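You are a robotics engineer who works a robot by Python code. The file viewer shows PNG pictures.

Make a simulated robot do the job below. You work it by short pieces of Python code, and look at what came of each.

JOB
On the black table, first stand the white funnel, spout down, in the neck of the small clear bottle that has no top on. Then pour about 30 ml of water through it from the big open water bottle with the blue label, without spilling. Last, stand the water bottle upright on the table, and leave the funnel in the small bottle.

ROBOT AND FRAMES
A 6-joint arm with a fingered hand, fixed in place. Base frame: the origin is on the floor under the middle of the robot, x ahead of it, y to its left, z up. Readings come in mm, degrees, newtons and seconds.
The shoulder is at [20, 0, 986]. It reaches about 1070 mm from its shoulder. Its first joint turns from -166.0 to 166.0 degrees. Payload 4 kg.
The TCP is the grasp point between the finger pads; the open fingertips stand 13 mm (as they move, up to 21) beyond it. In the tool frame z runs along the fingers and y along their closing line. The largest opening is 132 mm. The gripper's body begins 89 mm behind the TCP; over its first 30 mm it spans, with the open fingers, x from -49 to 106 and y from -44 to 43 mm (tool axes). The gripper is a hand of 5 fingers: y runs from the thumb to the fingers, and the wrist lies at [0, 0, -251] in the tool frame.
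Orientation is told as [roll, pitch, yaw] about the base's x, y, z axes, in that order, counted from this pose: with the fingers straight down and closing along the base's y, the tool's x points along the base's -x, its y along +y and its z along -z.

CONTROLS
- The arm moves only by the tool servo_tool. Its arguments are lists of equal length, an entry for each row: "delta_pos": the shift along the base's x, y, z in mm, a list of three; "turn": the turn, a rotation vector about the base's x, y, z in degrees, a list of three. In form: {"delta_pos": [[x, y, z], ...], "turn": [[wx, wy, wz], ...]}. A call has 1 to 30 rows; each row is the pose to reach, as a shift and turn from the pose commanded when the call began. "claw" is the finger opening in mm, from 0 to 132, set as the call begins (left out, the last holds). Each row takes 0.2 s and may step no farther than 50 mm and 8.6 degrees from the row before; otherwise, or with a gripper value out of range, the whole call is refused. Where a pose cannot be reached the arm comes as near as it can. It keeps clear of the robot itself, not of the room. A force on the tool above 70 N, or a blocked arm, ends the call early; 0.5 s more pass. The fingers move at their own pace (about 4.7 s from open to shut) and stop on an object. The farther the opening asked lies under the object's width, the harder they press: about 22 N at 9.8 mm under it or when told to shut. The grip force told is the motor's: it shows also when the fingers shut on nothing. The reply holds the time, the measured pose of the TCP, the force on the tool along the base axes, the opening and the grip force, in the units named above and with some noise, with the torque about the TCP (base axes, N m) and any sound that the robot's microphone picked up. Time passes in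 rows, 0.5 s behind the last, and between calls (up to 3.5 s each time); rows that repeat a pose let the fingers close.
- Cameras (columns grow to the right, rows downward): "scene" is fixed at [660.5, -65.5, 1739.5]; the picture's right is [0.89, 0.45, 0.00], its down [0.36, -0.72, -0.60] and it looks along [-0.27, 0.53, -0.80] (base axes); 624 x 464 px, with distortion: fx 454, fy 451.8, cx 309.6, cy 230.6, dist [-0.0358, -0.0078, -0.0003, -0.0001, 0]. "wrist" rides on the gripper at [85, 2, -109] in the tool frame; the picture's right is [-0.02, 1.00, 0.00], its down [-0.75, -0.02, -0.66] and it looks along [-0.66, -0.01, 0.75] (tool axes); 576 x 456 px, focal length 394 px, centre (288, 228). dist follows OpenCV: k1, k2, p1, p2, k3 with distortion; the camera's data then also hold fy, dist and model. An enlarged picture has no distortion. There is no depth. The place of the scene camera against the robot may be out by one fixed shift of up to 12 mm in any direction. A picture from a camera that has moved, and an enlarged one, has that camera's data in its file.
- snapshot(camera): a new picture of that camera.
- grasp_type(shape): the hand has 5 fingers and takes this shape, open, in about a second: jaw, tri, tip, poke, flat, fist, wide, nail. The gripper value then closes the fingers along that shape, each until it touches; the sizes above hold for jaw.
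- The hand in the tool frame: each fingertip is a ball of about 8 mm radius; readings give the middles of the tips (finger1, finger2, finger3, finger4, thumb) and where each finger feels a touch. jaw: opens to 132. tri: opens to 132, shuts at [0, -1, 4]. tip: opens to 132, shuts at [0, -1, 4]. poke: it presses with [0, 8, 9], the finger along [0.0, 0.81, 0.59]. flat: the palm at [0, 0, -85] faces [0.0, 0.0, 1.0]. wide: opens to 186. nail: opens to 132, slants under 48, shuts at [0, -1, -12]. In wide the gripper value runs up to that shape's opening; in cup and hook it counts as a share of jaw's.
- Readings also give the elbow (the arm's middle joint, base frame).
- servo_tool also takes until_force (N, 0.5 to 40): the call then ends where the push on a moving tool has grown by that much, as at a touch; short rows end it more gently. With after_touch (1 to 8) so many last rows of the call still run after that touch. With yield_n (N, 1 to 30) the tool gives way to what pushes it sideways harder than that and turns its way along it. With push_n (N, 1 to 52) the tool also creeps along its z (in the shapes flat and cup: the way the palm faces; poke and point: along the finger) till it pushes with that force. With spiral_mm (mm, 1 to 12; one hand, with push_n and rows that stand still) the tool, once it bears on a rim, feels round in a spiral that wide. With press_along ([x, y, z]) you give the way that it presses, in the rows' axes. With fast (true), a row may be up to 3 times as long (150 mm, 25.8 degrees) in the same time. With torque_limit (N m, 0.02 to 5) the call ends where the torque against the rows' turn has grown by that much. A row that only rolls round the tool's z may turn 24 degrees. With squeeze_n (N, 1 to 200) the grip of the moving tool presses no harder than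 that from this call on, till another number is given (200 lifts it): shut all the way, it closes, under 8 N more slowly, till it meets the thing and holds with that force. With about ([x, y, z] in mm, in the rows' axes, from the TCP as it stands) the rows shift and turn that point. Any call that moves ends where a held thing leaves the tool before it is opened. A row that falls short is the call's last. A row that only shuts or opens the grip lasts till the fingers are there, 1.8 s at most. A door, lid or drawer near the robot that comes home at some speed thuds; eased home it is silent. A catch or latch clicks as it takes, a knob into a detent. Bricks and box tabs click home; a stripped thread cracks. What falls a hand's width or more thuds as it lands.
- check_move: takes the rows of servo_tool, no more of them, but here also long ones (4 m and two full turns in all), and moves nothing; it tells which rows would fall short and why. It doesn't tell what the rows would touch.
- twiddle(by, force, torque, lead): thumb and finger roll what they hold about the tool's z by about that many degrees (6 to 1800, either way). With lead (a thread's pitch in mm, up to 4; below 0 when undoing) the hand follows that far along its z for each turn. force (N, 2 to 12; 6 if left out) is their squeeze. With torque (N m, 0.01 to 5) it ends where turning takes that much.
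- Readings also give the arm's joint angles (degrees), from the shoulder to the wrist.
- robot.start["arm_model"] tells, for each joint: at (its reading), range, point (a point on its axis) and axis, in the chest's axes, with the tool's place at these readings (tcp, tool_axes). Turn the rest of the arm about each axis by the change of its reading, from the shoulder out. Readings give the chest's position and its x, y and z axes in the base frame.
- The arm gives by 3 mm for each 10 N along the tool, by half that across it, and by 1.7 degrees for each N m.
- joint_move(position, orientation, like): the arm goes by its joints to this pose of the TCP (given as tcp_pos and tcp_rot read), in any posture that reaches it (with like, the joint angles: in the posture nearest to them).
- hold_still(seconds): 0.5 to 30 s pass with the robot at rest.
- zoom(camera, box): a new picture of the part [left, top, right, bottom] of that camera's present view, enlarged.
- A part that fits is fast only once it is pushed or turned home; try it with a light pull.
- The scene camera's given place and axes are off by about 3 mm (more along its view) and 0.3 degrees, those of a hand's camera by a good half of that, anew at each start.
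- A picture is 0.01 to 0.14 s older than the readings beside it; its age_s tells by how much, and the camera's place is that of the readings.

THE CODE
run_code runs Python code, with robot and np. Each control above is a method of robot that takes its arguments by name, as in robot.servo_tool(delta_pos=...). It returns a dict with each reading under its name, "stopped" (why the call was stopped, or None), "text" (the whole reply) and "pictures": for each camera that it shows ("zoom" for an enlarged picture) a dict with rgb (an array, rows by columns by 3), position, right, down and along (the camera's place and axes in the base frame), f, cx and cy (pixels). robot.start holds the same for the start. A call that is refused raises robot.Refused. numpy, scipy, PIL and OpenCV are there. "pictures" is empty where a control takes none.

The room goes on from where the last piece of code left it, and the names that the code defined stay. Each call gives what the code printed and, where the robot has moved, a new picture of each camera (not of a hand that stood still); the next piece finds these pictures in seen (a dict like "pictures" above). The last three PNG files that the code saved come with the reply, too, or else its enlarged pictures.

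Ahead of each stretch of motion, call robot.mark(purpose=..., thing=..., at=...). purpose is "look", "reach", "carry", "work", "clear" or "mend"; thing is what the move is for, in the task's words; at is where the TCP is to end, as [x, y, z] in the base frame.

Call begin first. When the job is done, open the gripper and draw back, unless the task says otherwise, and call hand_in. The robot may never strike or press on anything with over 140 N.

Request:
begin()

```text
The code runs in /workdir/runs/start0.
clock: 0.0
tcp_pos: [485.9, 32.8, 1100.5]
tcp_rot: [0.0, 0.0, 0.1]
wrist_force: [0.1, 0.2, 0.5]
torque: [0.0, -0.02, -0.02]
grip_width: 132.0
grasp_force: 0.1
shape: jaw
fingertips: [[35.0, 74.1, 4.8], [11.6, 73.8, 5.6], [-11.5, 74.0, 5.0], [-34.7, 74.1, 4.9], [-0.1, -75.5, 3.1]]
joint angles: [-4.1, 9.7, 0.0, 98.8, 0.0, 71.4, -85.9]
elbow: [138.3, 9.2, 1427.4]
chest position: [-0.8, -0.1, 986.6]
chest axes: [[1.0, 0.0, 0.0], [0.0, 1.0, 0.0], [0.0, 0.0, 1.0]]
at 0 s; pictures: scene, wrist
```

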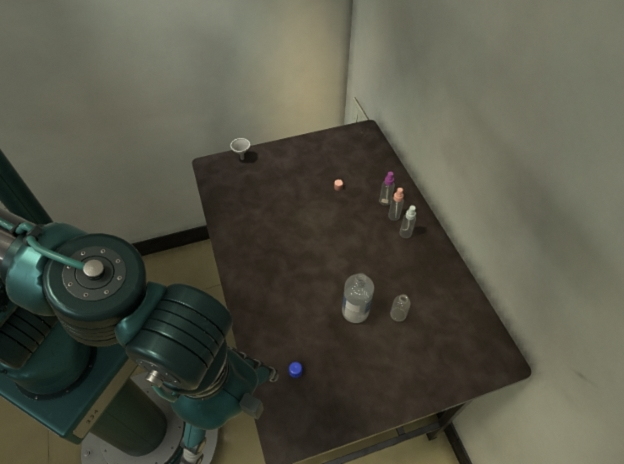

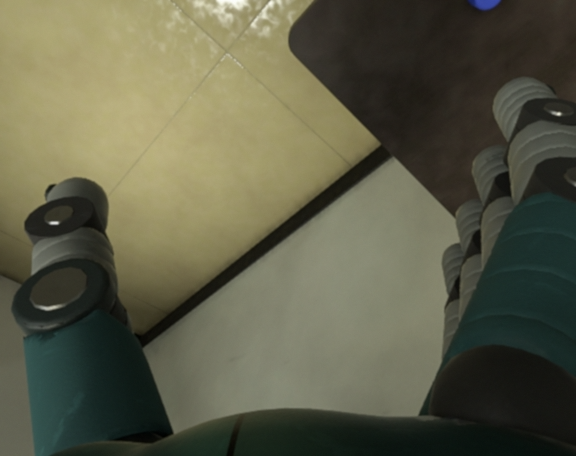

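```python
import json
s=robot.start
print({k:v for k,v in s.items() if k not in('pictures','text')})
for k,p in s['pictures'].items():
    print(k,{a:b for a,b in p.items() if a!='rgb'})
from PIL import Image
Z={}
def zoom(cam,box,name):
    r=robot.zoom(camera=cam,box=box)
    p=r['pictures']['zoom']; Z[name]=p
    Image.fromarray(p['rgb']).save(name+'.png')
    print(name,p['rgb'].shape,{a:b for a,b in p.items() if a!='rgb'})
    return p
zoom('scene',[205,120,285,180],'funnel')
zoom('scene',[320,250,430,335],'bottles')
zoom('scene',[320,160,440,250],'others')
```

```text
{'stopped': None, 'clock': 0.0, 'tcp_pos': [485.9, 32.8, 1100.5], 'tcp_rot': [0.0, 0.0, 0.1], 'wrist_force': [0.1, 0.2, 0.5], 'torque': [0.0, -0.02, -0.02], 'grip_width': 132.0, 'grasp_force': 0.1, 'shape': 'jaw', 'fingertips': [[35.0, 74.1, 4.8], [11.6, 73.8, 5.6], [-11.5, 74.0, 5.0], [-34.7, 74.1, 4.9], [-0.1, -75.5, 3.1]], 'joint angles': [-4.1, 9.7, 0.0, 98.8, 0.0, 71.4, -85.9], 'elbow': [138.3, 9.2, 1427.4], 'chest position': [-0.8, -0.1, 986.6], 'chest axes': [[1.0, 0.0, 0.0], [0.0, 1.0, 0.0], [0.0, 0.0, 1.0]], 'arm_model': {'at': [-4.1, 9.73, 0.0, 98.83, 0.01, 71.43, -85.91], 'range': [[-164.0, 164.0], [-84.0, 118.0], [0.0, 0.0], [2.0, 147.0], [-84.0, 84.0], [-115.0, 115.0], [-172.0, 172.0]], 'point': [[20.0, 0.0, -176.1], [20.0, 0.0, 0.0], [43.0, 1.7, 134.5], [136.4, 8.3, 441.3], [407.5, 27.8, 392.6], [487.0, 33.5, 365.9], [487.0, 33.5, 295.9]], 'axis': [[0.0, 0.0, -1.0], [-0.0716, 0.9974, 0.0], [0.0, 0.0, 0.0], [-0.0716, 0.9974, 0.0], [-0.3176, -0.0228, -0.948], [-0.0714, 0.9974, -0.0001], [0.0001, 0.0, -1.0]], 'slides': [False, False, False, False, False, False, False], 'tcp': [487.0, 33.5, 114.5], 'tool_axes': [[-1.0, 0.0, -0.0001], [0.0, 1.0, 0.0], [0.0001, 0.0, -1.0]]}}
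scene {'position': array([ 660.5,  -65.5, 1739.5]), 'right': array([0.8941, 0.4479, 0.    ]), 'down': array([ 0.3598, -0.7182, -0.5956]), 'along': array([-0.2668,  0.5325, -0.8033]), 'f': 454.0, 'cx': 309.6, 'cy': 230.6, 'fy': 451.8, 'dist': array([-0.0358, -0.0078, -0.0003, -0.0001,  0.    ]), 'model': 'radial', 'age_s': 0.035}
wrist {'position': array([ 401.7,   36.3, 1209.4]), 'right': array([2.130e-02, 9.998e-01, 8.000e-04]), 'down': array([ 0.7528, -0.0165,  0.658 ]), 'along': array([ 0.6579, -0.0134, -0.7529]), 'f': 393.5, 'cx': 288.0, 'cy': 228.0, 'age_s': 0.026}
funnel (458, 624, 3) {'position': array([ 660.5,  -65.5, 1739.5]), 'right': array([0.8941, 0.4479, 0.    ]), 'down': array([ 0.3598, -0.7182, -0.5956]), 'along': array([-0.2668,  0.5325, -0.8033]), 'f': 3430.4, 'cx': 801.7, 'cy': 842.6, 'age_s': 0.035}
bottles (458, 624, 3) {'position': array([ 660.5,  -65.5, 1739.5]), 'right': array([0.8941, 0.4479, 0.    ]), 'down': array([ 0.3598, -0.7182, -0.5956]), 'along': array([-0.2668,  0.5325, -0.8033]), 'f': 2420.9, 'cx': -38.5, 'cy': -103.9, 'age_s': 0.035}
others (458, 624, 3) {'position': array([ 660.5,  -65.5, 1739.5]), 'right': array([0.8941, 0.4479, 0.    ]), 'down': array([ 0.3598, -0.7182, -0.5956]), 'along': array([-0.2668,  0.5325, -0.8033]), 'f': 2294.4, 'cx': -45.2, 'cy': 359.6, 'age_s': 0.035}
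at 0 s; pictures: funnel.png, bottles.png, others.png
```

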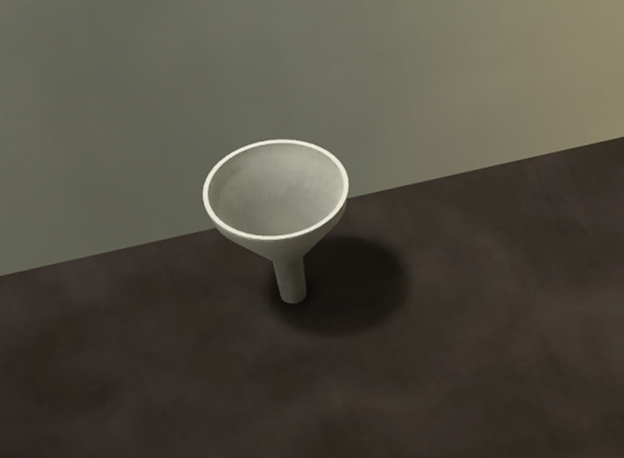

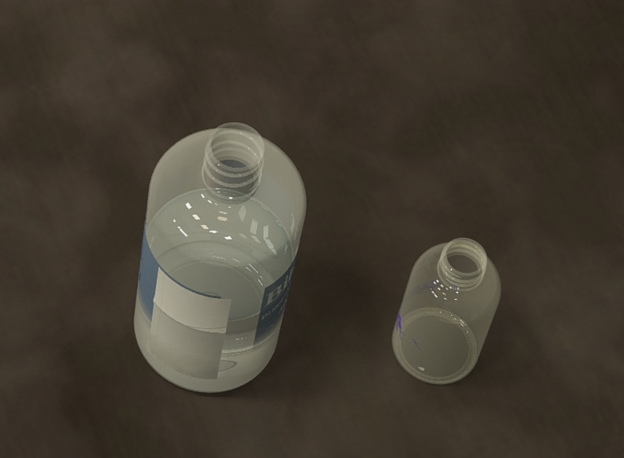

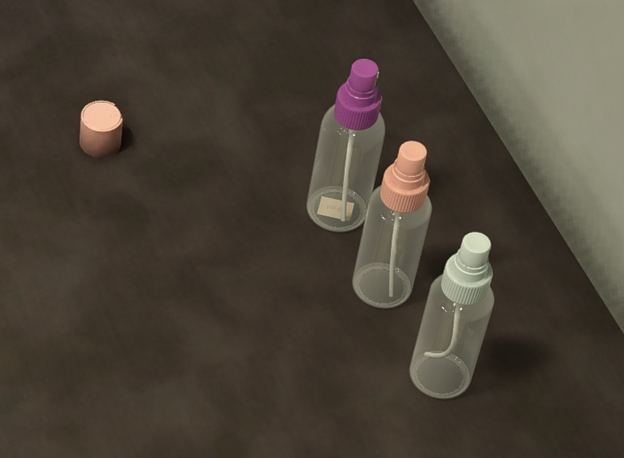

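```python
import cv2
def ray(p,u,v):
    if 'dist' in p:
        K=np.array([[p['f'],0,p['cx']],[0,p.get('fy',p['f']),p['cy']],[0,0,1.]])
        x,y=cv2.undistortPoints(np.array([[[u,v]]],float),K,np.array(p['dist']))[0,0]
    else:
        x=(u-p['cx'])/p['f']; y=(v-p['cy'])/p.get('fy',p['f'])
    d=x*np.array(p['right'])+y*np.array(p['down'])+np.array(p['along'])
    return np.array(p['position'],float),d/np.linalg.norm(d)
def onz(p,u,v,z):
    o,d=ray(p,u,v); return o+d*(z-o[2])/d[2]
def proj(p,P):
    P=np.atleast_2d(np.array(P,float))-p['position']
    x=P@p['right']/(P@p['along']); y=P@p['down']/(P@p['along'])
    if 'dist' in p:
        k1,k2,p1,p2,k3=p['dist']; r2=x*x+y*y; g=1+k1*r2+k2*r2*r2+k3*r2**3
        x,y=x*g+2*p1*x*y+p2*(r2+2*x*x), y*g+p1*(r2+2*y*y)+2*p2*x*y
    return np.c_[x*p['f']+p['cx'],y*p.get('fy',p['f'])+p['cy']]
def tri(obs):
    A=np.zeros((3,3));b=np.zeros(3);R=[]
    for p,u,v in obs:
        o,d=ray(p,u,v);M=np.eye(3)-np.outer(d,d);A+=M;b+=M@o;R.append((M,o))
    X=np.linalg.solve(A,b)
    return X,[np.linalg.norm(M@(X-o)) for M,o in R]
S0=s['pictures']['scene'];W0=s['pictures']['wrist']
zoom('wrist',[270,0,576,240],'w0')
zoom('scene',[220,340,390,464],'corner')
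zoom('scene',[170,100,560,390],'table')
```

```text
w0 (456, 576, 3) {'position': array([ 401.7,   36.3, 1209.4]), 'right': array([2.130e-02, 9.998e-01, 8.000e-04]), 'down': array([ 0.7528, -0.0165,  0.658 ]), 'along': array([ 0.6579, -0.0134, -0.7529]), 'f': 740.7, 'cx': 33.9, 'cy': 429.2, 'age_s': 0.026}
corner (458, 624, 3) {'position': array([ 660.5,  -65.5, 1739.5]), 'right': array([0.8941, 0.4479, 0.    ]), 'down': array([ 0.3598, -0.7182, -0.5956]), 'along': array([-0.2668,  0.5325, -0.8033]), 'f': 1635.4, 'cx': 328.7, 'cy': -396.9, 'age_s': 0.035}
table (458, 624, 3) {'position': array([ 660.5,  -65.5, 1739.5]), 'right': array([0.8941, 0.4479, 0.    ]), 'down': array([ 0.3598, -0.7182, -0.5956]), 'along': array([-0.2668,  0.5325, -0.8033]), 'f': 702.2, 'cx': 223.6, 'cy': 206.0, 'age_s': 0.035}
at 0 s; pictures: w0.png, corner.png, table.png
```

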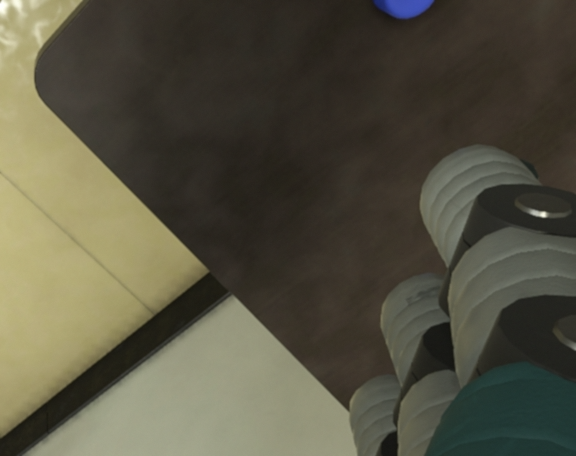

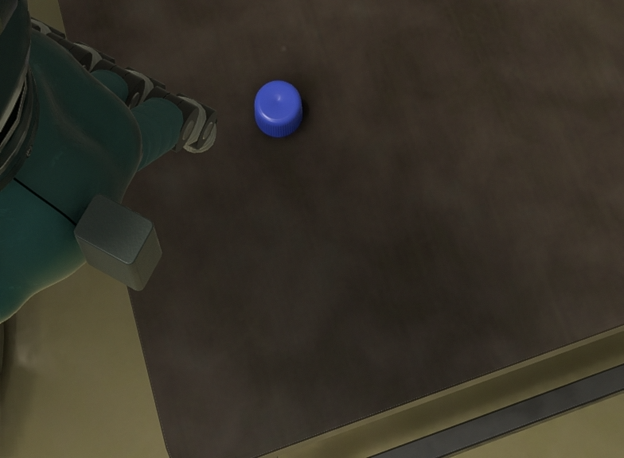

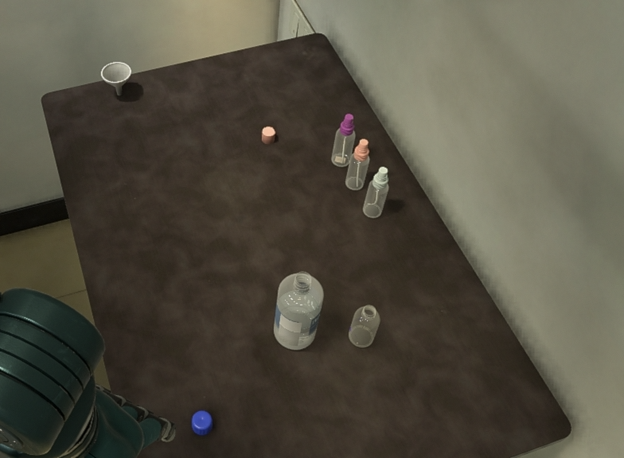

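```python
np.set_printoptions(precision=1,suppress=True)
def line(p,a,b,z):
    A=onz(p,*a,z)[:2];B=onz(p,*b,z)[:2];d=(B-A)/np.linalg.norm(B-A);return A,B,d
for z in [700,720,740,750,760,780,800,820,850]:
    A,B,d=line(Z['corner'],(258,457),(624,324),z); n=np.array([-d[1],d[0]])
    a,b,e=line(Z['w0'],(45,104),(349,410),z)
    A2,B2,d2=line(Z['corner'],(128,290),(169,455),z); n2=np.array([-d2[1],d2[0]])
    a2,b2,e2=line(Z['w0'],(42,53),(88,0),z)
    print(z,(a-A)@n,(b-A)@n,(a2-A2)@n2,(b2-A2)@n2,onz(Z['corner'],279,115,z),onz(Z['w0'],404,-10,z), np.degrees(np.arctan2(d[1],d[0])))
```

```text
700 -23.98900988343907 -22.5325741084814 16.633752703624253 16.258089361985167 [470.  243.4 700. ] [500.7 257.4 700. ] 44.813848141320605
720 -16.428640787152073 -15.029387414037965 12.323457128628093 11.962543034795887 [473.7 237.4 720. ] [496.9 248.7 720. ] 44.81384814132059
740 -8.868271690864974 -7.526200719594603 8.01316155363207 7.666996707606584 [477.4 231.5 740. ] [493. 240. 740.] 44.813848141320605
750 -5.088087142721474 -3.7746073723727935 5.858013766134039 5.519223544011972 [479.2 228.5 750. ] [491.  235.7 750. ] 44.813848141320584
760 -1.307902594577869 -0.023014025151137787 3.702865978635966 3.3714503804172735 [481.  225.5 760. ] [489.1 231.4 760. ] 44.813848141320605
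780 6.252466501709147 7.480172669292245 -0.6074295963601855 -0.9240959467719971 [484.7 219.6 780. ] [485.2 222.7 780. ] 44.81384814132061
800 13.81283559799623 14.983359363735719 -4.9177251713562 -5.219642273961271 [488.4 213.7 800. ] [481.3 214.  800. ] 44.81384814132061
820 21.37320469428332 22.486546058179183 -9.22802074635231 -9.515188601150605 [492.  207.7 820. ] [477.4 205.3 820. ] 44.81384814132059
850 32.71375833871393 33.74132609984423 -15.693464108846413 -15.958508091934531 [497.5 198.8 850. ] [471.6 192.3 850. ] 44.81384814132062
at 0 s; pictures: none, as the robot has not moved
```

```python
zoom('scene',[215,130,265,170],'funnel2')
zoom('scene',[322,268,398,328],'big2')
zoom('scene',[376,288,426,328],'small2')
for z in (755,765,775):
    print(z,'funnel',onz(Z['funnel'],294,297,z),'big',onz(Z['bottles'],207,333,z),'small',onz(Z['bottles'],435,347,z))
    print([onz(Z['others'],*q,z) for q in [(336,208),(382,285),(440,374),(100,143)]])
    print([onz(S0,*q,z) for q in [(191,160),(375,119),(533,376)]])
```

```text
funnel2 (458, 624, 3) {'position': array([ 660.5,  -65.5, 1739.5]), 'right': array([0.9, 0.4, 0. ]), 'down': array([ 0.4, -0.7, -0.6]), 'along': array([-0.3,  0.5, -0.8]), 'f': 5145.6, 'cx': 1102.6, 'cy': 1148.9, 'age_s': 0.035}
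big2 (458, 624, 3) {'position': array([ 660.5,  -65.5, 1739.5]), 'right': array([0.9, 0.4, 0. ]), 'down': array([ 0.4, -0.7, -0.6]), 'along': array([-0.3,  0.5, -0.8]), 'f': 3430.4, 'cx': -70.1, 'cy': -284.0, 'age_s': 0.035}
small2 (458, 624, 3) {'position': array([ 660.5,  -65.5, 1739.5]), 'right': array([0.9, 0.4, 0. ]), 'down': array([ 0.4, -0.7, -0.6]), 'along': array([-0.3,  0.5, -0.8]), 'f': 5134.9, 'cx': -725.6, 'cy': -653.8, 'age_s': 0.035}
755 funnel [ 26.4 741.  755. ] big [540.3 419.1 755. ] small [633.7 458.2 755. ]
[array([477.5, 777.8, 755. ]), array([519.8, 737.3, 755. ]), array([568.4, 694.1, 755. ]), array([338.7, 762.9, 755. ])]
[array([-112.6,  666.3,  755. ]), array([ 320.1, 1098.2,  755. ]), array([953.5, 449.1, 755. ])]
765 funnel [ 32.9 732.8 765. ] big [541.5 414.2 765. ] small [633.9 452.9 765. ]
[array([479.3, 769.2, 765. ]), array([521.2, 729.1, 765. ]), array([569.4, 686.4, 765. ]), array([342. , 754.5, 765. ])]
[array([-104.8,  658.8,  765. ]), array([ 323.5, 1086.3,  765. ]), array([950.5, 443.9, 765. ])]
775 funnel [ 39.3 724.6 775. ] big [542.7 409.2 775. ] small [634.2 447.6 775. ]
[array([481.2, 760.7, 775. ]), array([522.7, 721. , 775. ]), array([570.3, 678.7, 775. ]), array([345.2, 746.1, 775. ])]
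[array([-96.9, 651.4, 775. ]), array([ 327. , 1074.5,  775. ]), array([947.5, 438.7, 775. ])]
at 0 s; pictures: funnel2.png, big2.png, small2.png
```

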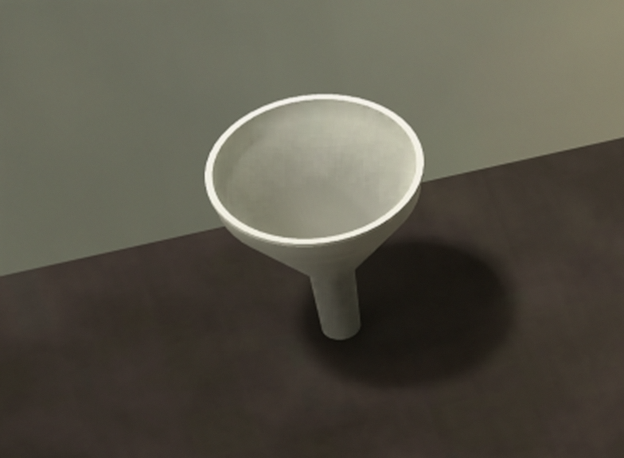

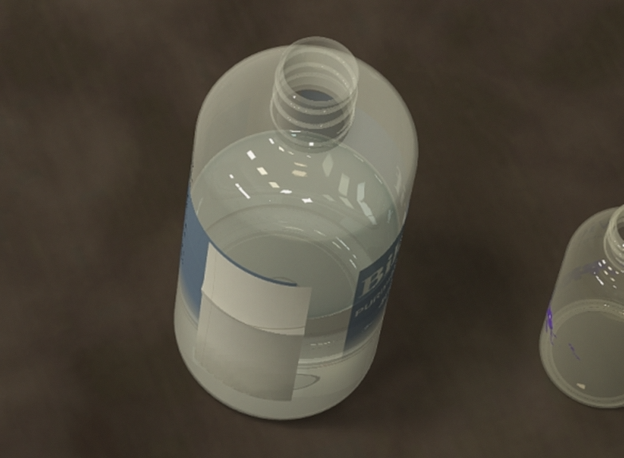

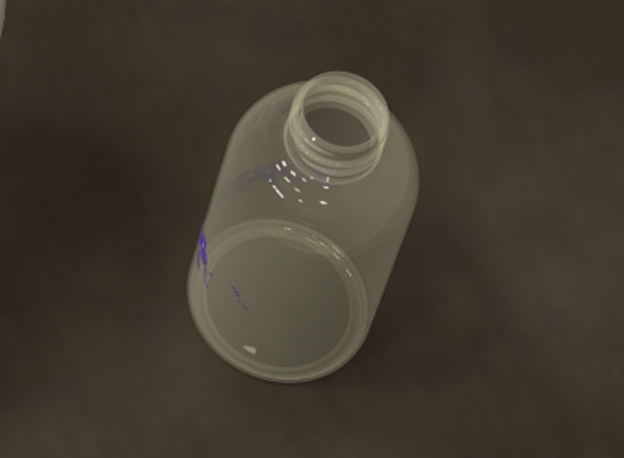

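```python
from scipy.optimize import least_squares
from scipy.spatial.transform import Rotation as Rot
def circ(c,r,n=90,axis=(0,0,1)):
    a=np.array(axis,float);a/=np.linalg.norm(a)
    u=np.cross(a,[1,0,0] if abs(a[0])<.9 else [0,1,0]);u/=np.linalg.norm(u);v=np.cross(a,u)
    t=np.linspace(0,2*np.pi,n);return np.array(c)+r*(np.outer(np.cos(t),u)+np.outer(np.sin(t),v))
def overlay(p,curves,name,sc=2,col=(255,0,0),gain=1):
    im=cv2.resize(np.clip(p['rgb']*float(gain),0,255).astype(np.uint8),None,fx=sc,fy=sc,interpolation=cv2.INTER_CUBIC)
    for c in curves:
        q=(proj(p,c)+.5)*sc-.5
        for a in q:
            if np.all(np.abs(a)<1e4): cv2.circle(im,(int(round(a[0])),int(round(a[1]))),1,col,-1)
    Image.fromarray(im).save(name+'.png')
def vert(p,base,u,v):
    o,d=ray(p,u,v);t=((base[:2]-o[:2])@d[:2])/(d[:2]@d[:2]);P=o+t*d;return P
ZT=765
fb=onz(Z['funnel2'],341,327,ZT);ft=vert(Z['funnel2'],fb,314.5,169);print(fb,ft)
bb=onz(Z['big2'],277,330,ZT);bt=vert(Z['big2'],bb,319,74);print(bb,bt)
sb=onz(Z['small2'],277,303,ZT);st=vert(Z['small2'],sb,341,113);print(sb,st)
overlay(Z['funnel2'],[circ(fb,5),circ(ft,27.5),circ(ft-[0,0,8],27.5),circ(fb+[0,0,25],5.7)],'a')
overlay(Z['big2'],[circ(bb+[0,0,3],33),circ(bt,11.5),circ(bb+[0,0,110],33),circ(bb+[0,0,70],32)],'b')
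overlay(Z['small2'],[circ(sb+[0,0,2],18.5),circ(st,9.5),circ(sb+[0,0,60],18.5)],'c')
```

```text
[ 32.2 733.9 765. ] [ 32.1 733.8 821.5]
[540.6 415.7 765. ] [539.6 415.4 920.8]
[633.7 452.6 765. ] [633.2 452.6 847.5]
at 0 s; pictures: a.png, b.png, c.png
```

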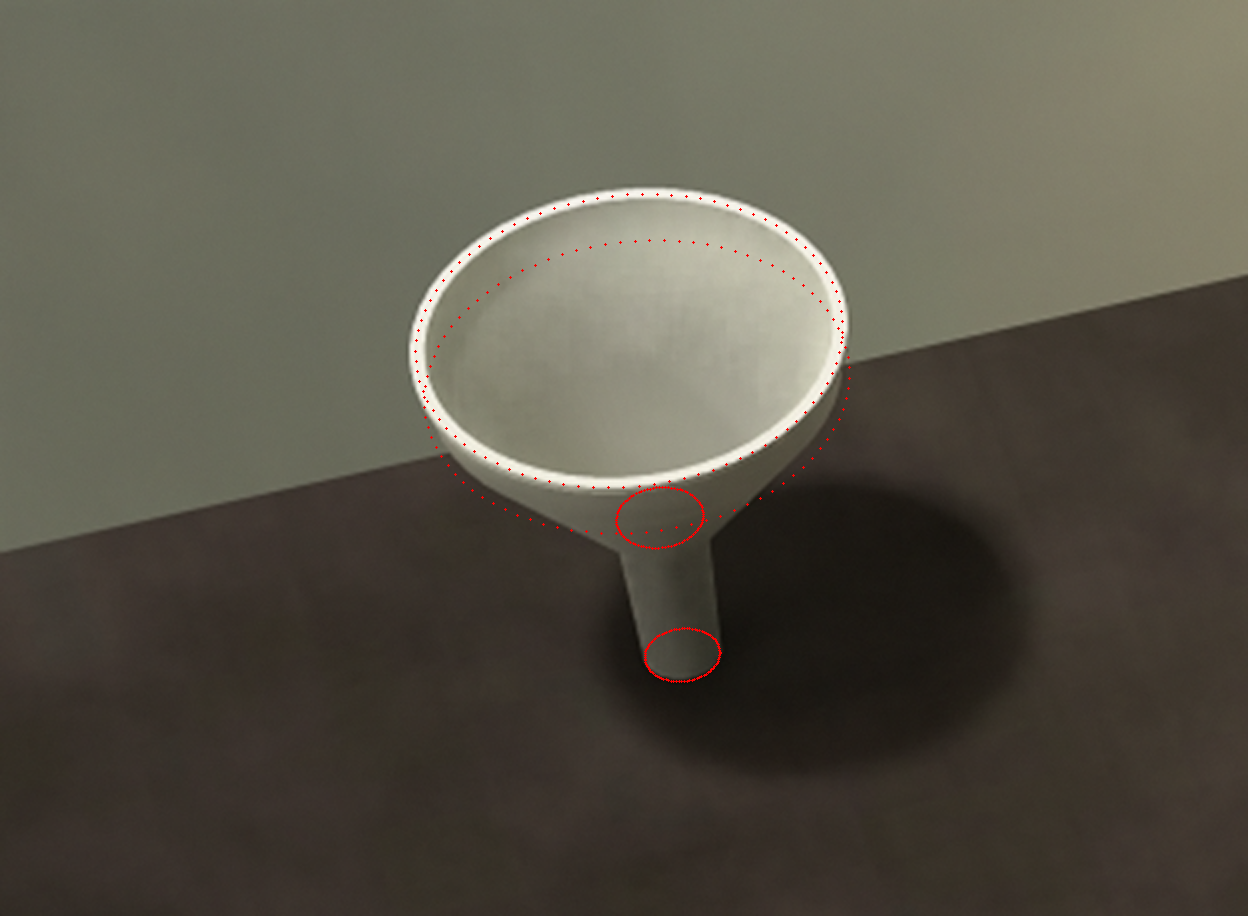

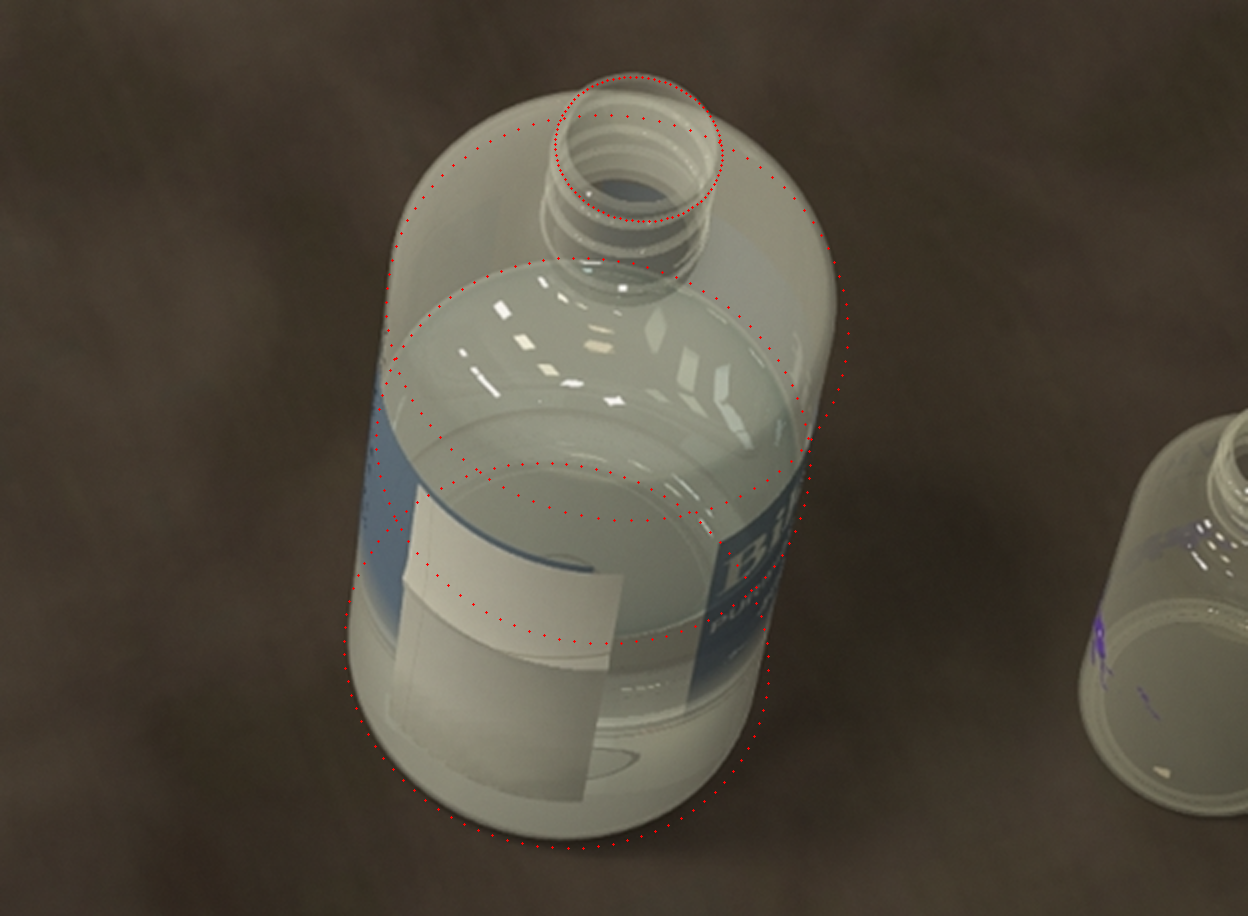

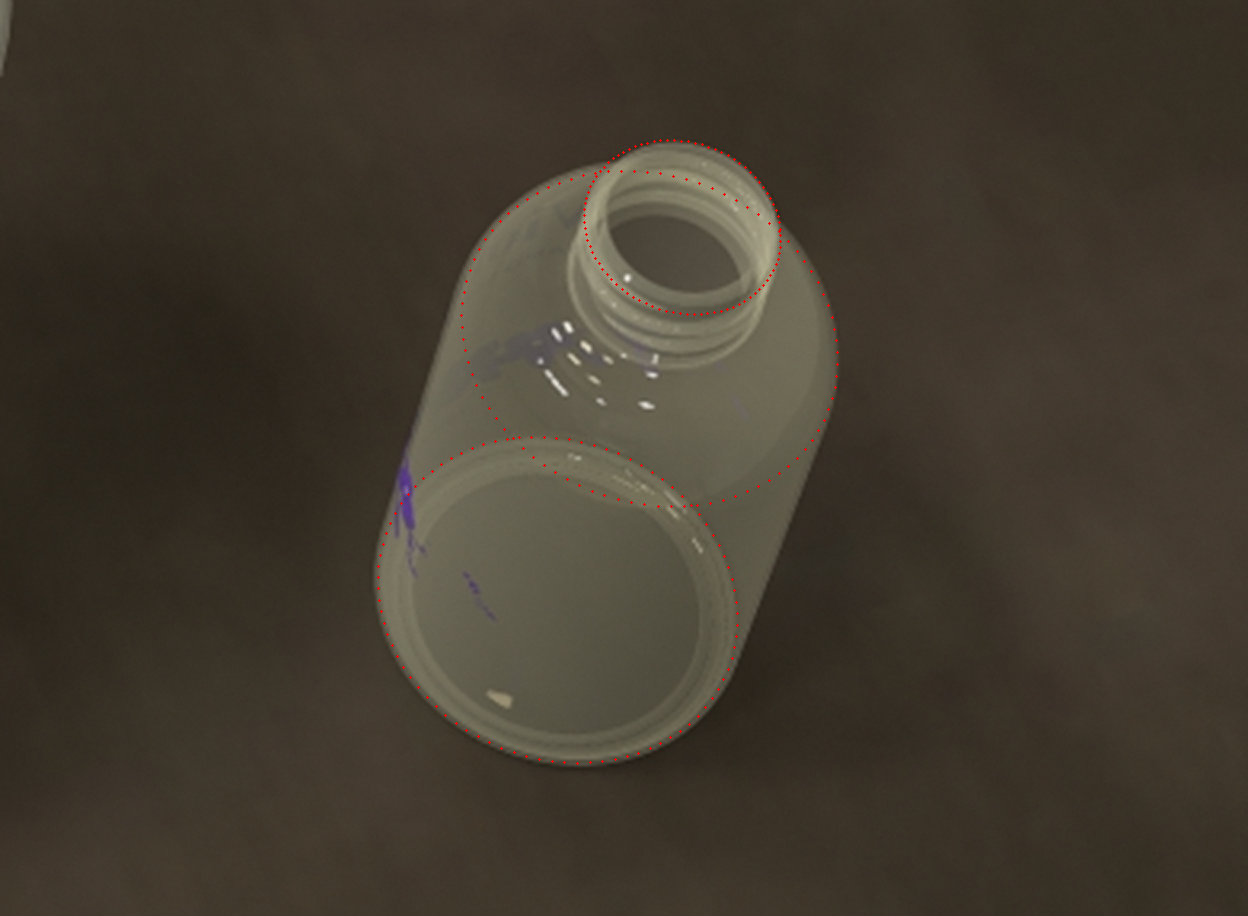

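```python
print('wall L',onz(S0,135,257,0),onz(S0,208,239,0))
print('wall R',onz(S0,447,432,0),onz(S0,462,463,0),onz(W0,140,335,0),onz(W0,380,148,0))
R0=np.diag([-1.,1,-1])
def RofRPY(r): return Rot.from_euler('xyz',r,degrees=True).as_matrix()@R0
def RPYofR(R): return Rot.from_matrix(R@R0.T).as_euler('xyz',degrees=True)
def rv(v): return Rot.from_rotvec(np.array(v,float),degrees=True).as_matrix()
CMD={'p':np.array([486.5,33.2,1100.5]),'R':RofRPY([0,0,0])}
LOG=[]
def rows_of(poses):
    dp=[(np.array(p)-CMD['p']).tolist() for p,R in poses]
    tu=[Rot.from_matrix(R@CMD['R'].T).as_rotvec(degrees=True).tolist() for p,R in poses]
    return dp,tu
def ease(n,a=0.25):
    t=(np.arange(n)+.5)/n
    v=np.minimum(1,np.minimum(t,1-t)/a); v=np.sin(v*np.pi/2)
    return np.cumsum(v)/v.sum()
def lin(p,R=None,n=None,vmax=40,wmax=6.5,a=0.25):
    p=np.array(p,float);R=CMD['R'] if R is None else R
    w=Rot.from_matrix(R@CMD['R'].T).as_rotvec(degrees=True);d=p-CMD['p']
    if n is None:
        n=2
        while np.diff(np.r_[0,ease(n,a)]).max()*max(np.linalg.norm(d)/vmax,np.linalg.norm(w)/wmax)>1:n+=1
    return [(CMD['p']+d*t,rv(w*t)@CMD['R']) for t in ease(n,a)]
def run(poses,**kw):
    dp,tu=rows_of(poses)
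    r=robot.servo_tool(delta_pos=dp,turn=tu,**kw)
    if r['stopped'] is None:
        CMD['p'],CMD['R']=np.array(poses[-1][0],float),poses[-1][1]
    else:
        CMD['p'],CMD['R']=np.array(r['tcp_pos']),RofRPY(r['tcp_rot'])
    LOG.append(r);print(r['text']);print('CMD',CMD['p'],RPYofR(CMD['R']))
    return r
def check(poses):
    dp,tu=rows_of(poses);r=robot.check_move(delta_pos=dp,turn=tu);print(r['text']);return r
check([([335,270,1045],RofRPY([0,0,32])),([32,730,925],RofRPY([0,0,85])),([32,734,825],RofRPY([0,0,85])),([32,734,930],RofRPY([0,0,85])),([400,560,1020],RofRPY([0,0,60])),([633,453,980],RofRPY([0,0,36])),([633,453,880],RofRPY([0,0,36]))]);
```

```text
wall L [-566.7  592.4    0. ] [-323.2  828.8    0. ]
wall R [935.3 495.4   0. ] [1013.4  418.2    0. ] [2201.4 -793.3    0. ] [1097.2  341.5    0. ]
every row is in reach
fingertips at the last pose, as now bent (base frame): [[562.0, 493.0, 874.0], [580.0, 506.0, 874.0], [600.0, 520.0, 875.0], [618.0, 534.0, 875.0], [678.0, 392.0, 877.0]]
at 0 s; pictures: scene, wrist
```

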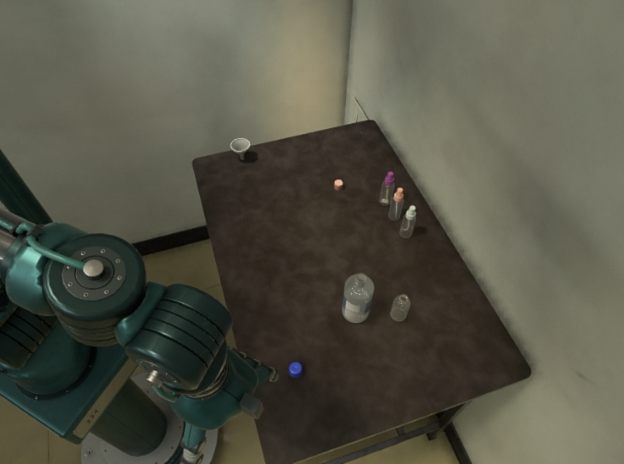

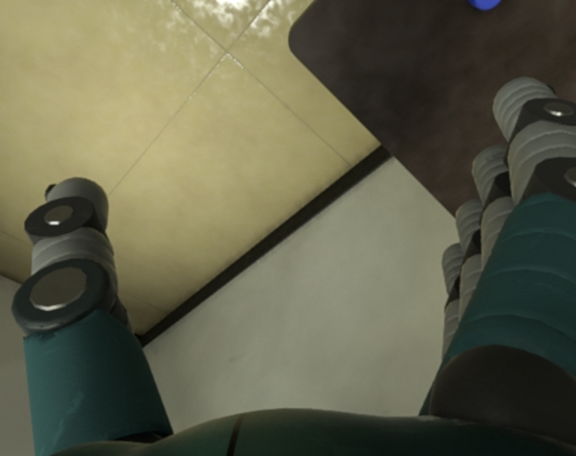

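```python
robot.mark(purpose="reach",thing="white funnel",at=[32,734,828])
r1=run(lin([335,270,1040],RofRPY([0,0,32])))
W1=robot.snapshot(camera='wrist')['pictures']['wrist']
S1=robot.snapshot(camera='scene')['pictures']['scene']
print(proj(W1,[bb,bt,sb,st]))
```

```text
clock: 2.4
tcp_pos: [333.4, 269.4, 1040.4]
tcp_rot: [-0.2, 0.0, 31.8]
wrist_force: [-1.0, -0.8, 0.0]
torque: [0.0, -0.01, 0.0]
grip_width: 132.0
grasp_force: 0.0
shape: jaw
fingertips: [[35.0, 74.1, 4.8], [11.6, 73.8, 5.6], [-11.5, 74.0, 5.0], [-34.7, 74.1, 4.9], [-0.1, -75.5, 3.1]]
joint angles: [-40.7, 5.5, 0.0, 114.3, 0.3, 60.3, -81.3]
elbow: [81.3, 53.3, 1432.0]
joints allow a turn about the tool's z of: [250.0, -90.0]
chest position: [-0.8, -0.1, 986.6]
chest axes: [[1.0, 0.0, 0.0], [0.0, 1.0, 0.0], [0.0, 0.0, 1.0]]
CMD [ 335.  270. 1040.] [ 0.  0. 32.]
[[304.7 228.1]
 [309.6 330.2]
 [292.1 279. ]
 [292.6 326.7]]
at 2 s; pictures: scene, wrist
```

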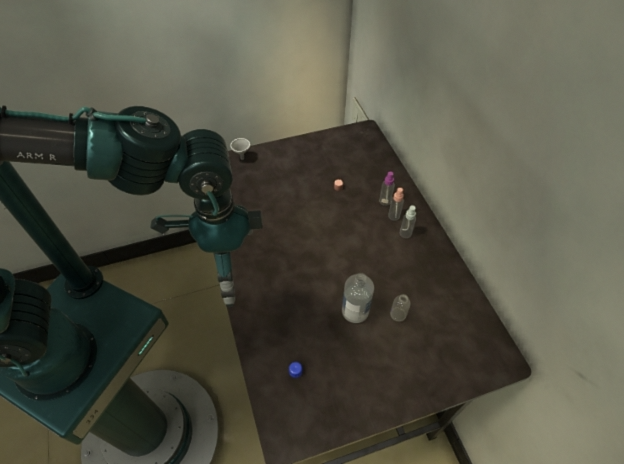

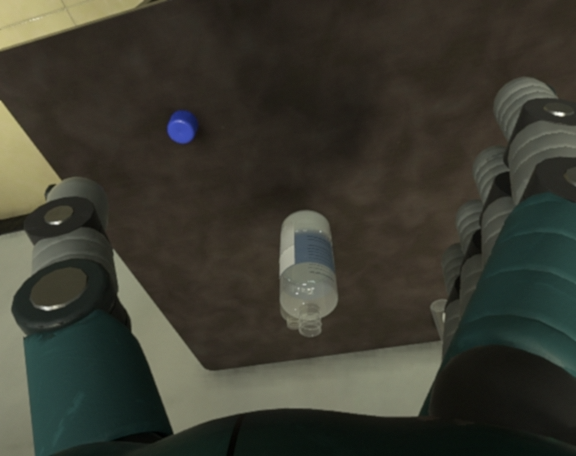

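```python
zoom('wrist',[220,200,400,345],'w1b')
zoom('wrist',[135,90,230,165],'w1cap')
zoom('scene',[270,350,320,390],'scap')
zoom('scene',[190,255,270,315],'s1thumb')
overlay(Z['w1b'],[circ(bb+[0,0,3],32),circ(bt,11.7),circ(bb+[0,0,110],32),circ(st,9.5)],'a')
Image.fromarray(np.hstack([Z['w1cap']['rgb'][:456],Z['scap']['rgb'][:456]])).save('b.png')
Rm=RofRPY(r1['tcp_rot']);tips=np.array(r1['tcp_pos'])+np.array(r1['fingertips'])@Rm.T
overlay(Z['s1thumb'],[circ(t,8,axis=t-S0['position']) for t in tips],'c')
```

```text
w1b (456, 576, 3) {'position': array([ 262.5,  226.9, 1149.1]), 'right': array([-0.5,  0.9, -0. ]), 'down': array([0.6, 0.4, 0.7]), 'along': array([ 0.6,  0.3, -0.8]), 'f': 1237.6, 'cx': 218.8, 'cy': 88.1, 'age_s': 0.047}
w1cap (456, 576, 3) {'position': array([ 262.5,  226.9, 1149.1]), 'right': array([-0.5,  0.9, -0. ]), 'down': array([0.6, 0.4, 0.7]), 'along': array([ 0.6,  0.3, -0.8]), 'f': 2386.0, 'cx': 927.7, 'cy': 837.3, 'age_s': 0.047}
scap (458, 624, 3) {'position': array([ 660.5,  -65.5, 1739.5]), 'right': array([0.9, 0.4, 0. ]), 'down': array([ 0.4, -0.7, -0.6]), 'along': array([-0.3,  0.5, -0.8]), 'f': 5113.5, 'cx': 476.8, 'cy': -1355.5, 'age_s': 0.023}
s1thumb (458, 624, 3) {'position': array([ 660.5,  -65.5, 1739.5]), 'right': array([0.9, 0.4, 0. ]), 'down': array([ 0.4, -0.7, -0.6]), 'along': array([-0.3,  0.5, -0.8]), 'f': 3435.2, 'cx': 916.0, 'cy': -185.8, 'age_s': 0.023}
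at 2 s; pictures: a.png, b.png, c.png
```

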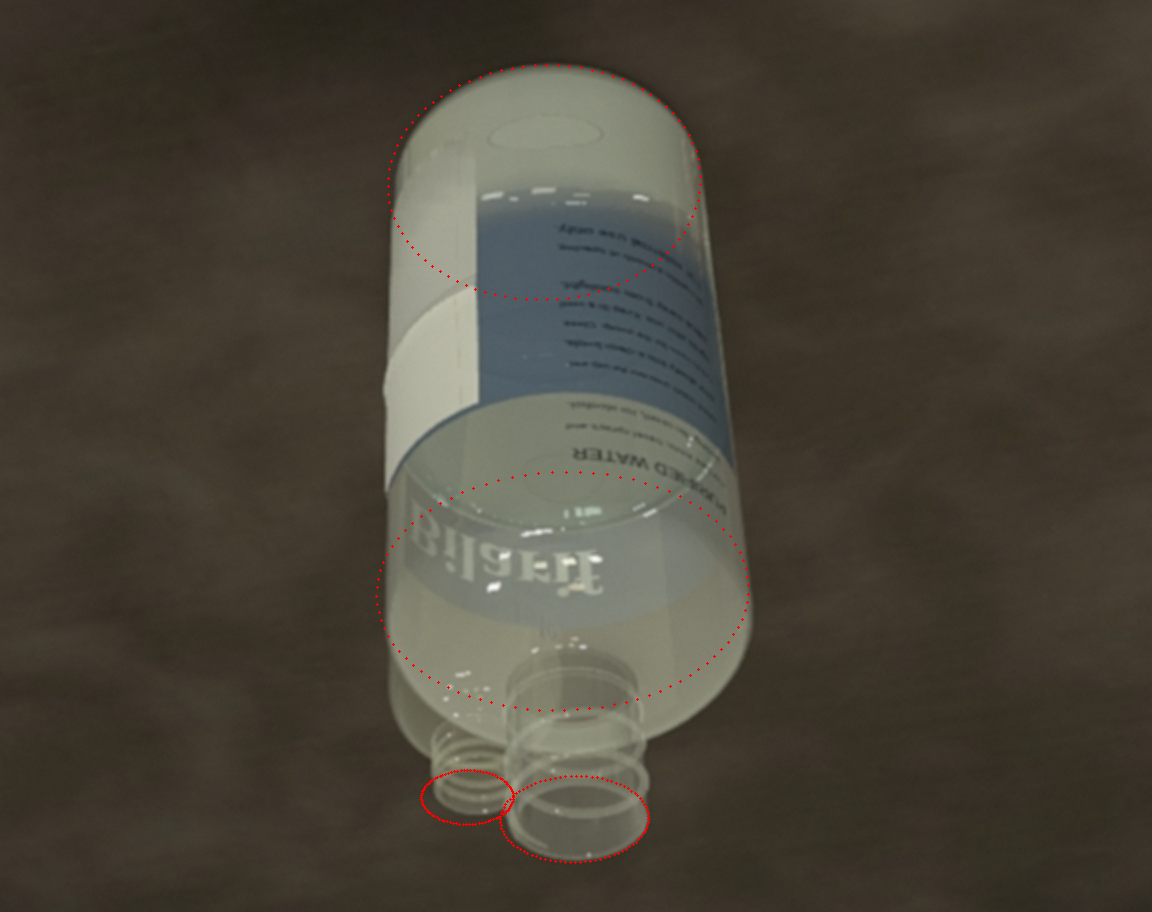

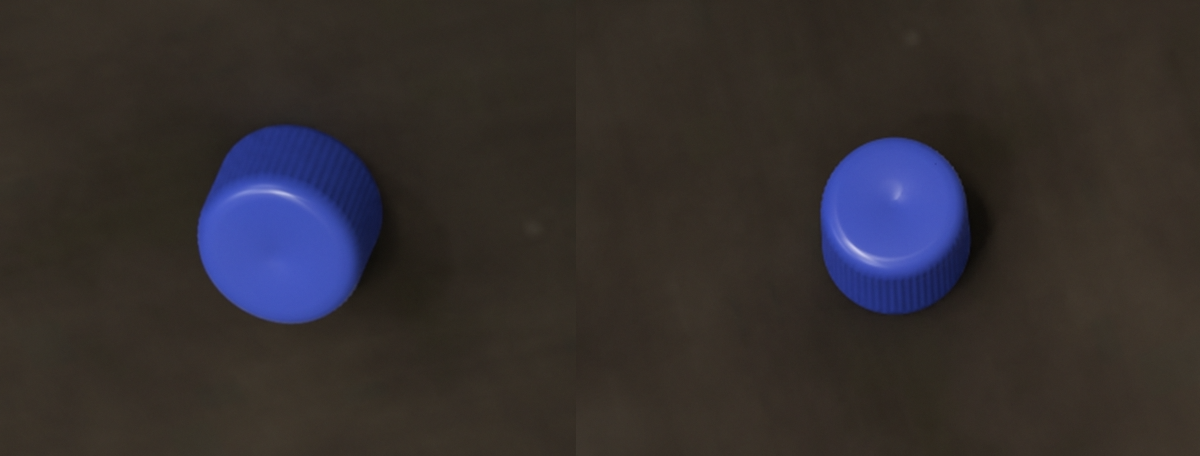

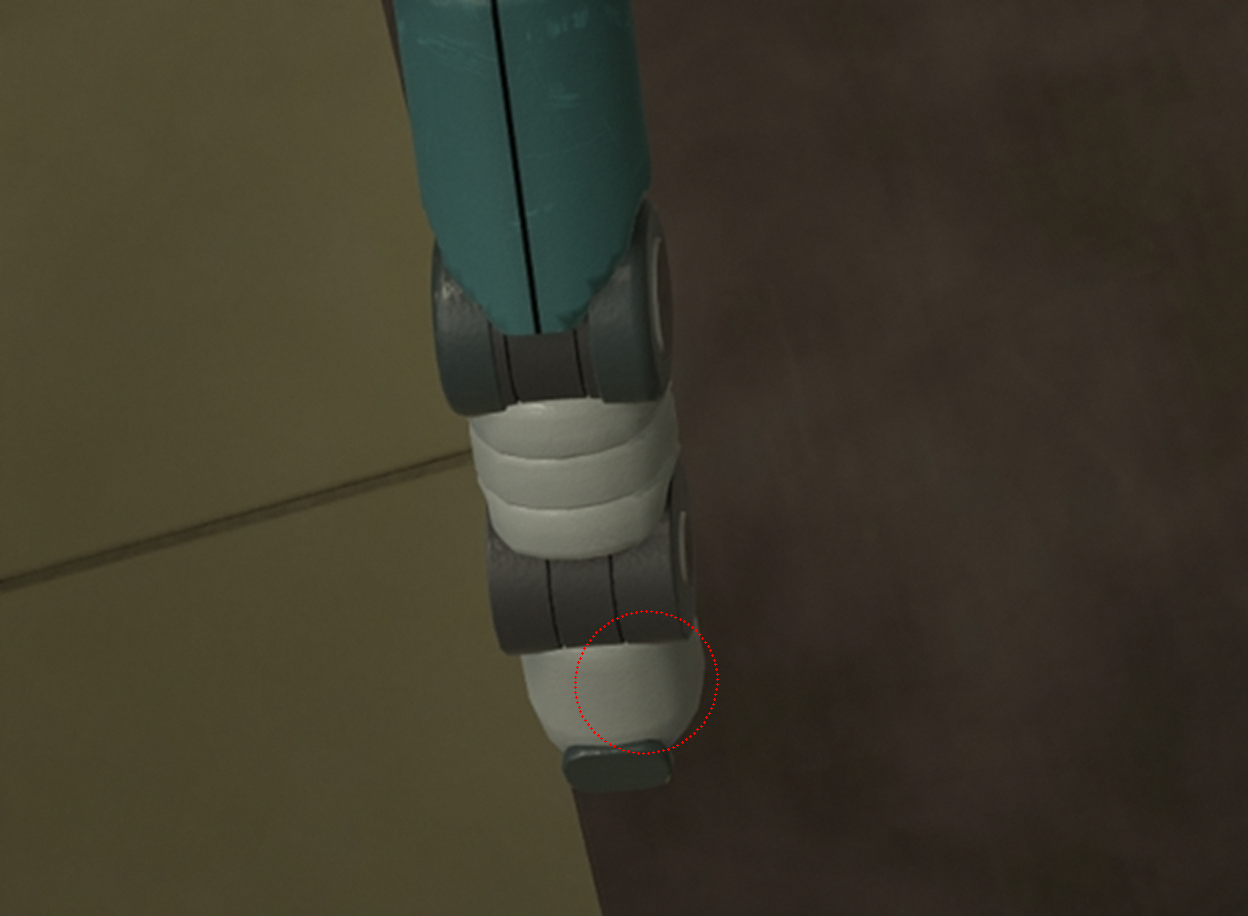

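```python
print(tri([(Z['w1cap'],533,228),(Z['scap'],911-576,39)]))
print(tri([(Z['w1b'],288.5,408.5),(Z['big2'],319,74)]))
robot.mark(purpose="reach",thing="white funnel",at=[32,734,828])
r2=run(lin([33,733,905],RofRPY([0,0,85])),claw=84)
W2=robot.snapshot(camera='wrist')['pictures']['wrist']
print(proj(W2,[fb,ft]))
```

```text
(array([465.4, 264. , 763.4]), [np.float64(1.80232931049906), np.float64(1.802329310499023)])
(array([539.5, 415.9, 920.2]), [np.float64(0.1275325615674014), np.float64(0.1275325615672718)])
clock: 6.5
tcp_pos: [31.9, 732.9, 904.5]
tcp_rot: [0.1, 0.2, 84.9]
wrist_force: [0.3, -0.7, 0.6]
torque: [-0.02, -0.04, 0.01]
grip_width: 82.3
grasp_force: 0.1
shape: jaw
fingertips: [[34.5, 50.0, 5.0], [12.1, 48.9, 5.0], [-12.4, 48.8, 4.4], [-35.1, 49.2, 4.1], [-0.7, -52.2, 3.0]]
joint angles: [-88.9, 51.8, 0.0, 57.3, -0.6, 71.1, -85.4]
elbow: [28.7, 381.9, 1234.4]
joints allow a turn about the tool's z of: [260.0, -80.0]
chest position: [-0.8, -0.1, 986.6]
chest axes: [[1.0, 0.0, 0.0], [0.0, 1.0, 0.0], [0.0, 0.0, 1.0]]
CMD [ 33. 733. 905.] [ 0.  0. 85.]
[[288.7  69.6]
 [289.3 108. ]]
at 6 s; pictures: scene, wrist
```

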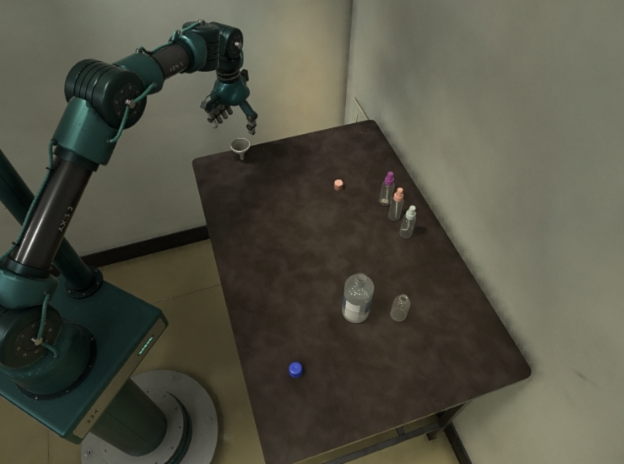

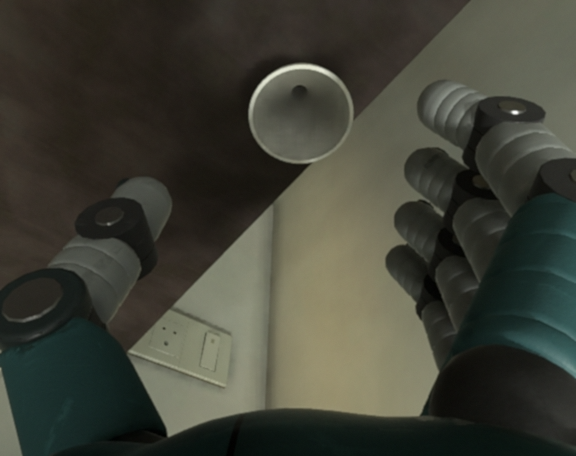

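```python
def zoom(cam,box,name,save=False):
    r=robot.zoom(camera=cam,box=[int(b) for b in box])
    p=r['pictures']['zoom']; Z[name]=p
    if save: Image.fromarray(p['rgb']).save(name+'.png')
    return p
from scipy.ndimage import map_coordinates, gaussian_filter
def rimpts(p,c,r0,r1,n=72):
    g=gaussian_filter(p['rgb'].astype(float).mean(2),1.0);out=[]
    rs=np.arange(r0,r1,.25)
    for a in np.linspace(0,2*np.pi,n,endpoint=False):
        v=map_coordinates(g,[c[1]+rs*np.sin(a),c[0]+rs*np.cos(a)],order=1)
        k=np.argmin(np.gradient(v));out.append([c[0]+rs[k]*np.cos(a),c[1]+rs[k]*np.sin(a)])
    return np.array(out)
def fitz(p,pts,z):
    P=np.array([onz(p,u,v,z)[:2] for u,v in pts])
    f=least_squares(lambda x:np.linalg.norm(P-x[:2],axis=1)-x[2],[*P.mean(0),20],loss='soft_l1',f_scale=.1)
    return f.x,np.median(np.abs(f.fun))
p=zoom('wrist',[220,50,380,177],'w2f')
c=proj(p,onz(W2,301,113,821))[0]
pw=rimpts(p,c,150,215)
ps=rimpts(Z['funnel2'],(314.5,169),65,120)
np.set_printoptions(precision=2)
for z in (815,818,821,824,827):
    print(z,fitz(p,pw,z),fitz(Z['funnel2'],ps,z))
x,_=fitz(p,pw,821)
overlay(p,[circ([x[0],x[1],821],x[2]),circ([x[0],x[1],790],4)],'a')
Rm=RofRPY(r2['tcp_rot']);tips=np.array(r2['tcp_pos'])+np.array(r2['fingertips'])@Rm.T
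overlay(W2,[circ(t,8,axis=t-W2['position']) for t in tips],'b')
q=zoom('scene',[185,85,285,165],'s2')
overlay(q,[circ(t,8,axis=t-S0['position']) for t in tips],'c')
```

```text
815 (array([ 26.68, 743.07,  28.21]), np.float64(0.03953981298303688)) (array([ 27.23, 739.82,  28.35]), np.float64(0.07511815585279535))
818 (array([ 26.64, 741.64,  27.78]), np.float64(0.03895246970394339)) (array([ 29.29, 737.21,  28.25]), np.float64(0.07487642413947526))
821 (array([ 26.6 , 740.22,  27.36]), np.float64(0.03836506623155955)) (array([ 31.34, 734.59,  28.16]), np.float64(0.07463468982840737))
824 (array([ 26.55, 738.79,  26.94]), np.float64(0.03777760011125508)) (array([ 33.4 , 731.98,  28.07]), np.float64(0.07439295625562004))
827 (array([ 26.51, 737.37,  26.51]), np.float64(0.037307921810880273)) (array([ 35.45, 729.37,  27.98]), np.float64(0.07415121998869267))
at 6 s; pictures: a.png, b.png, c.png
```

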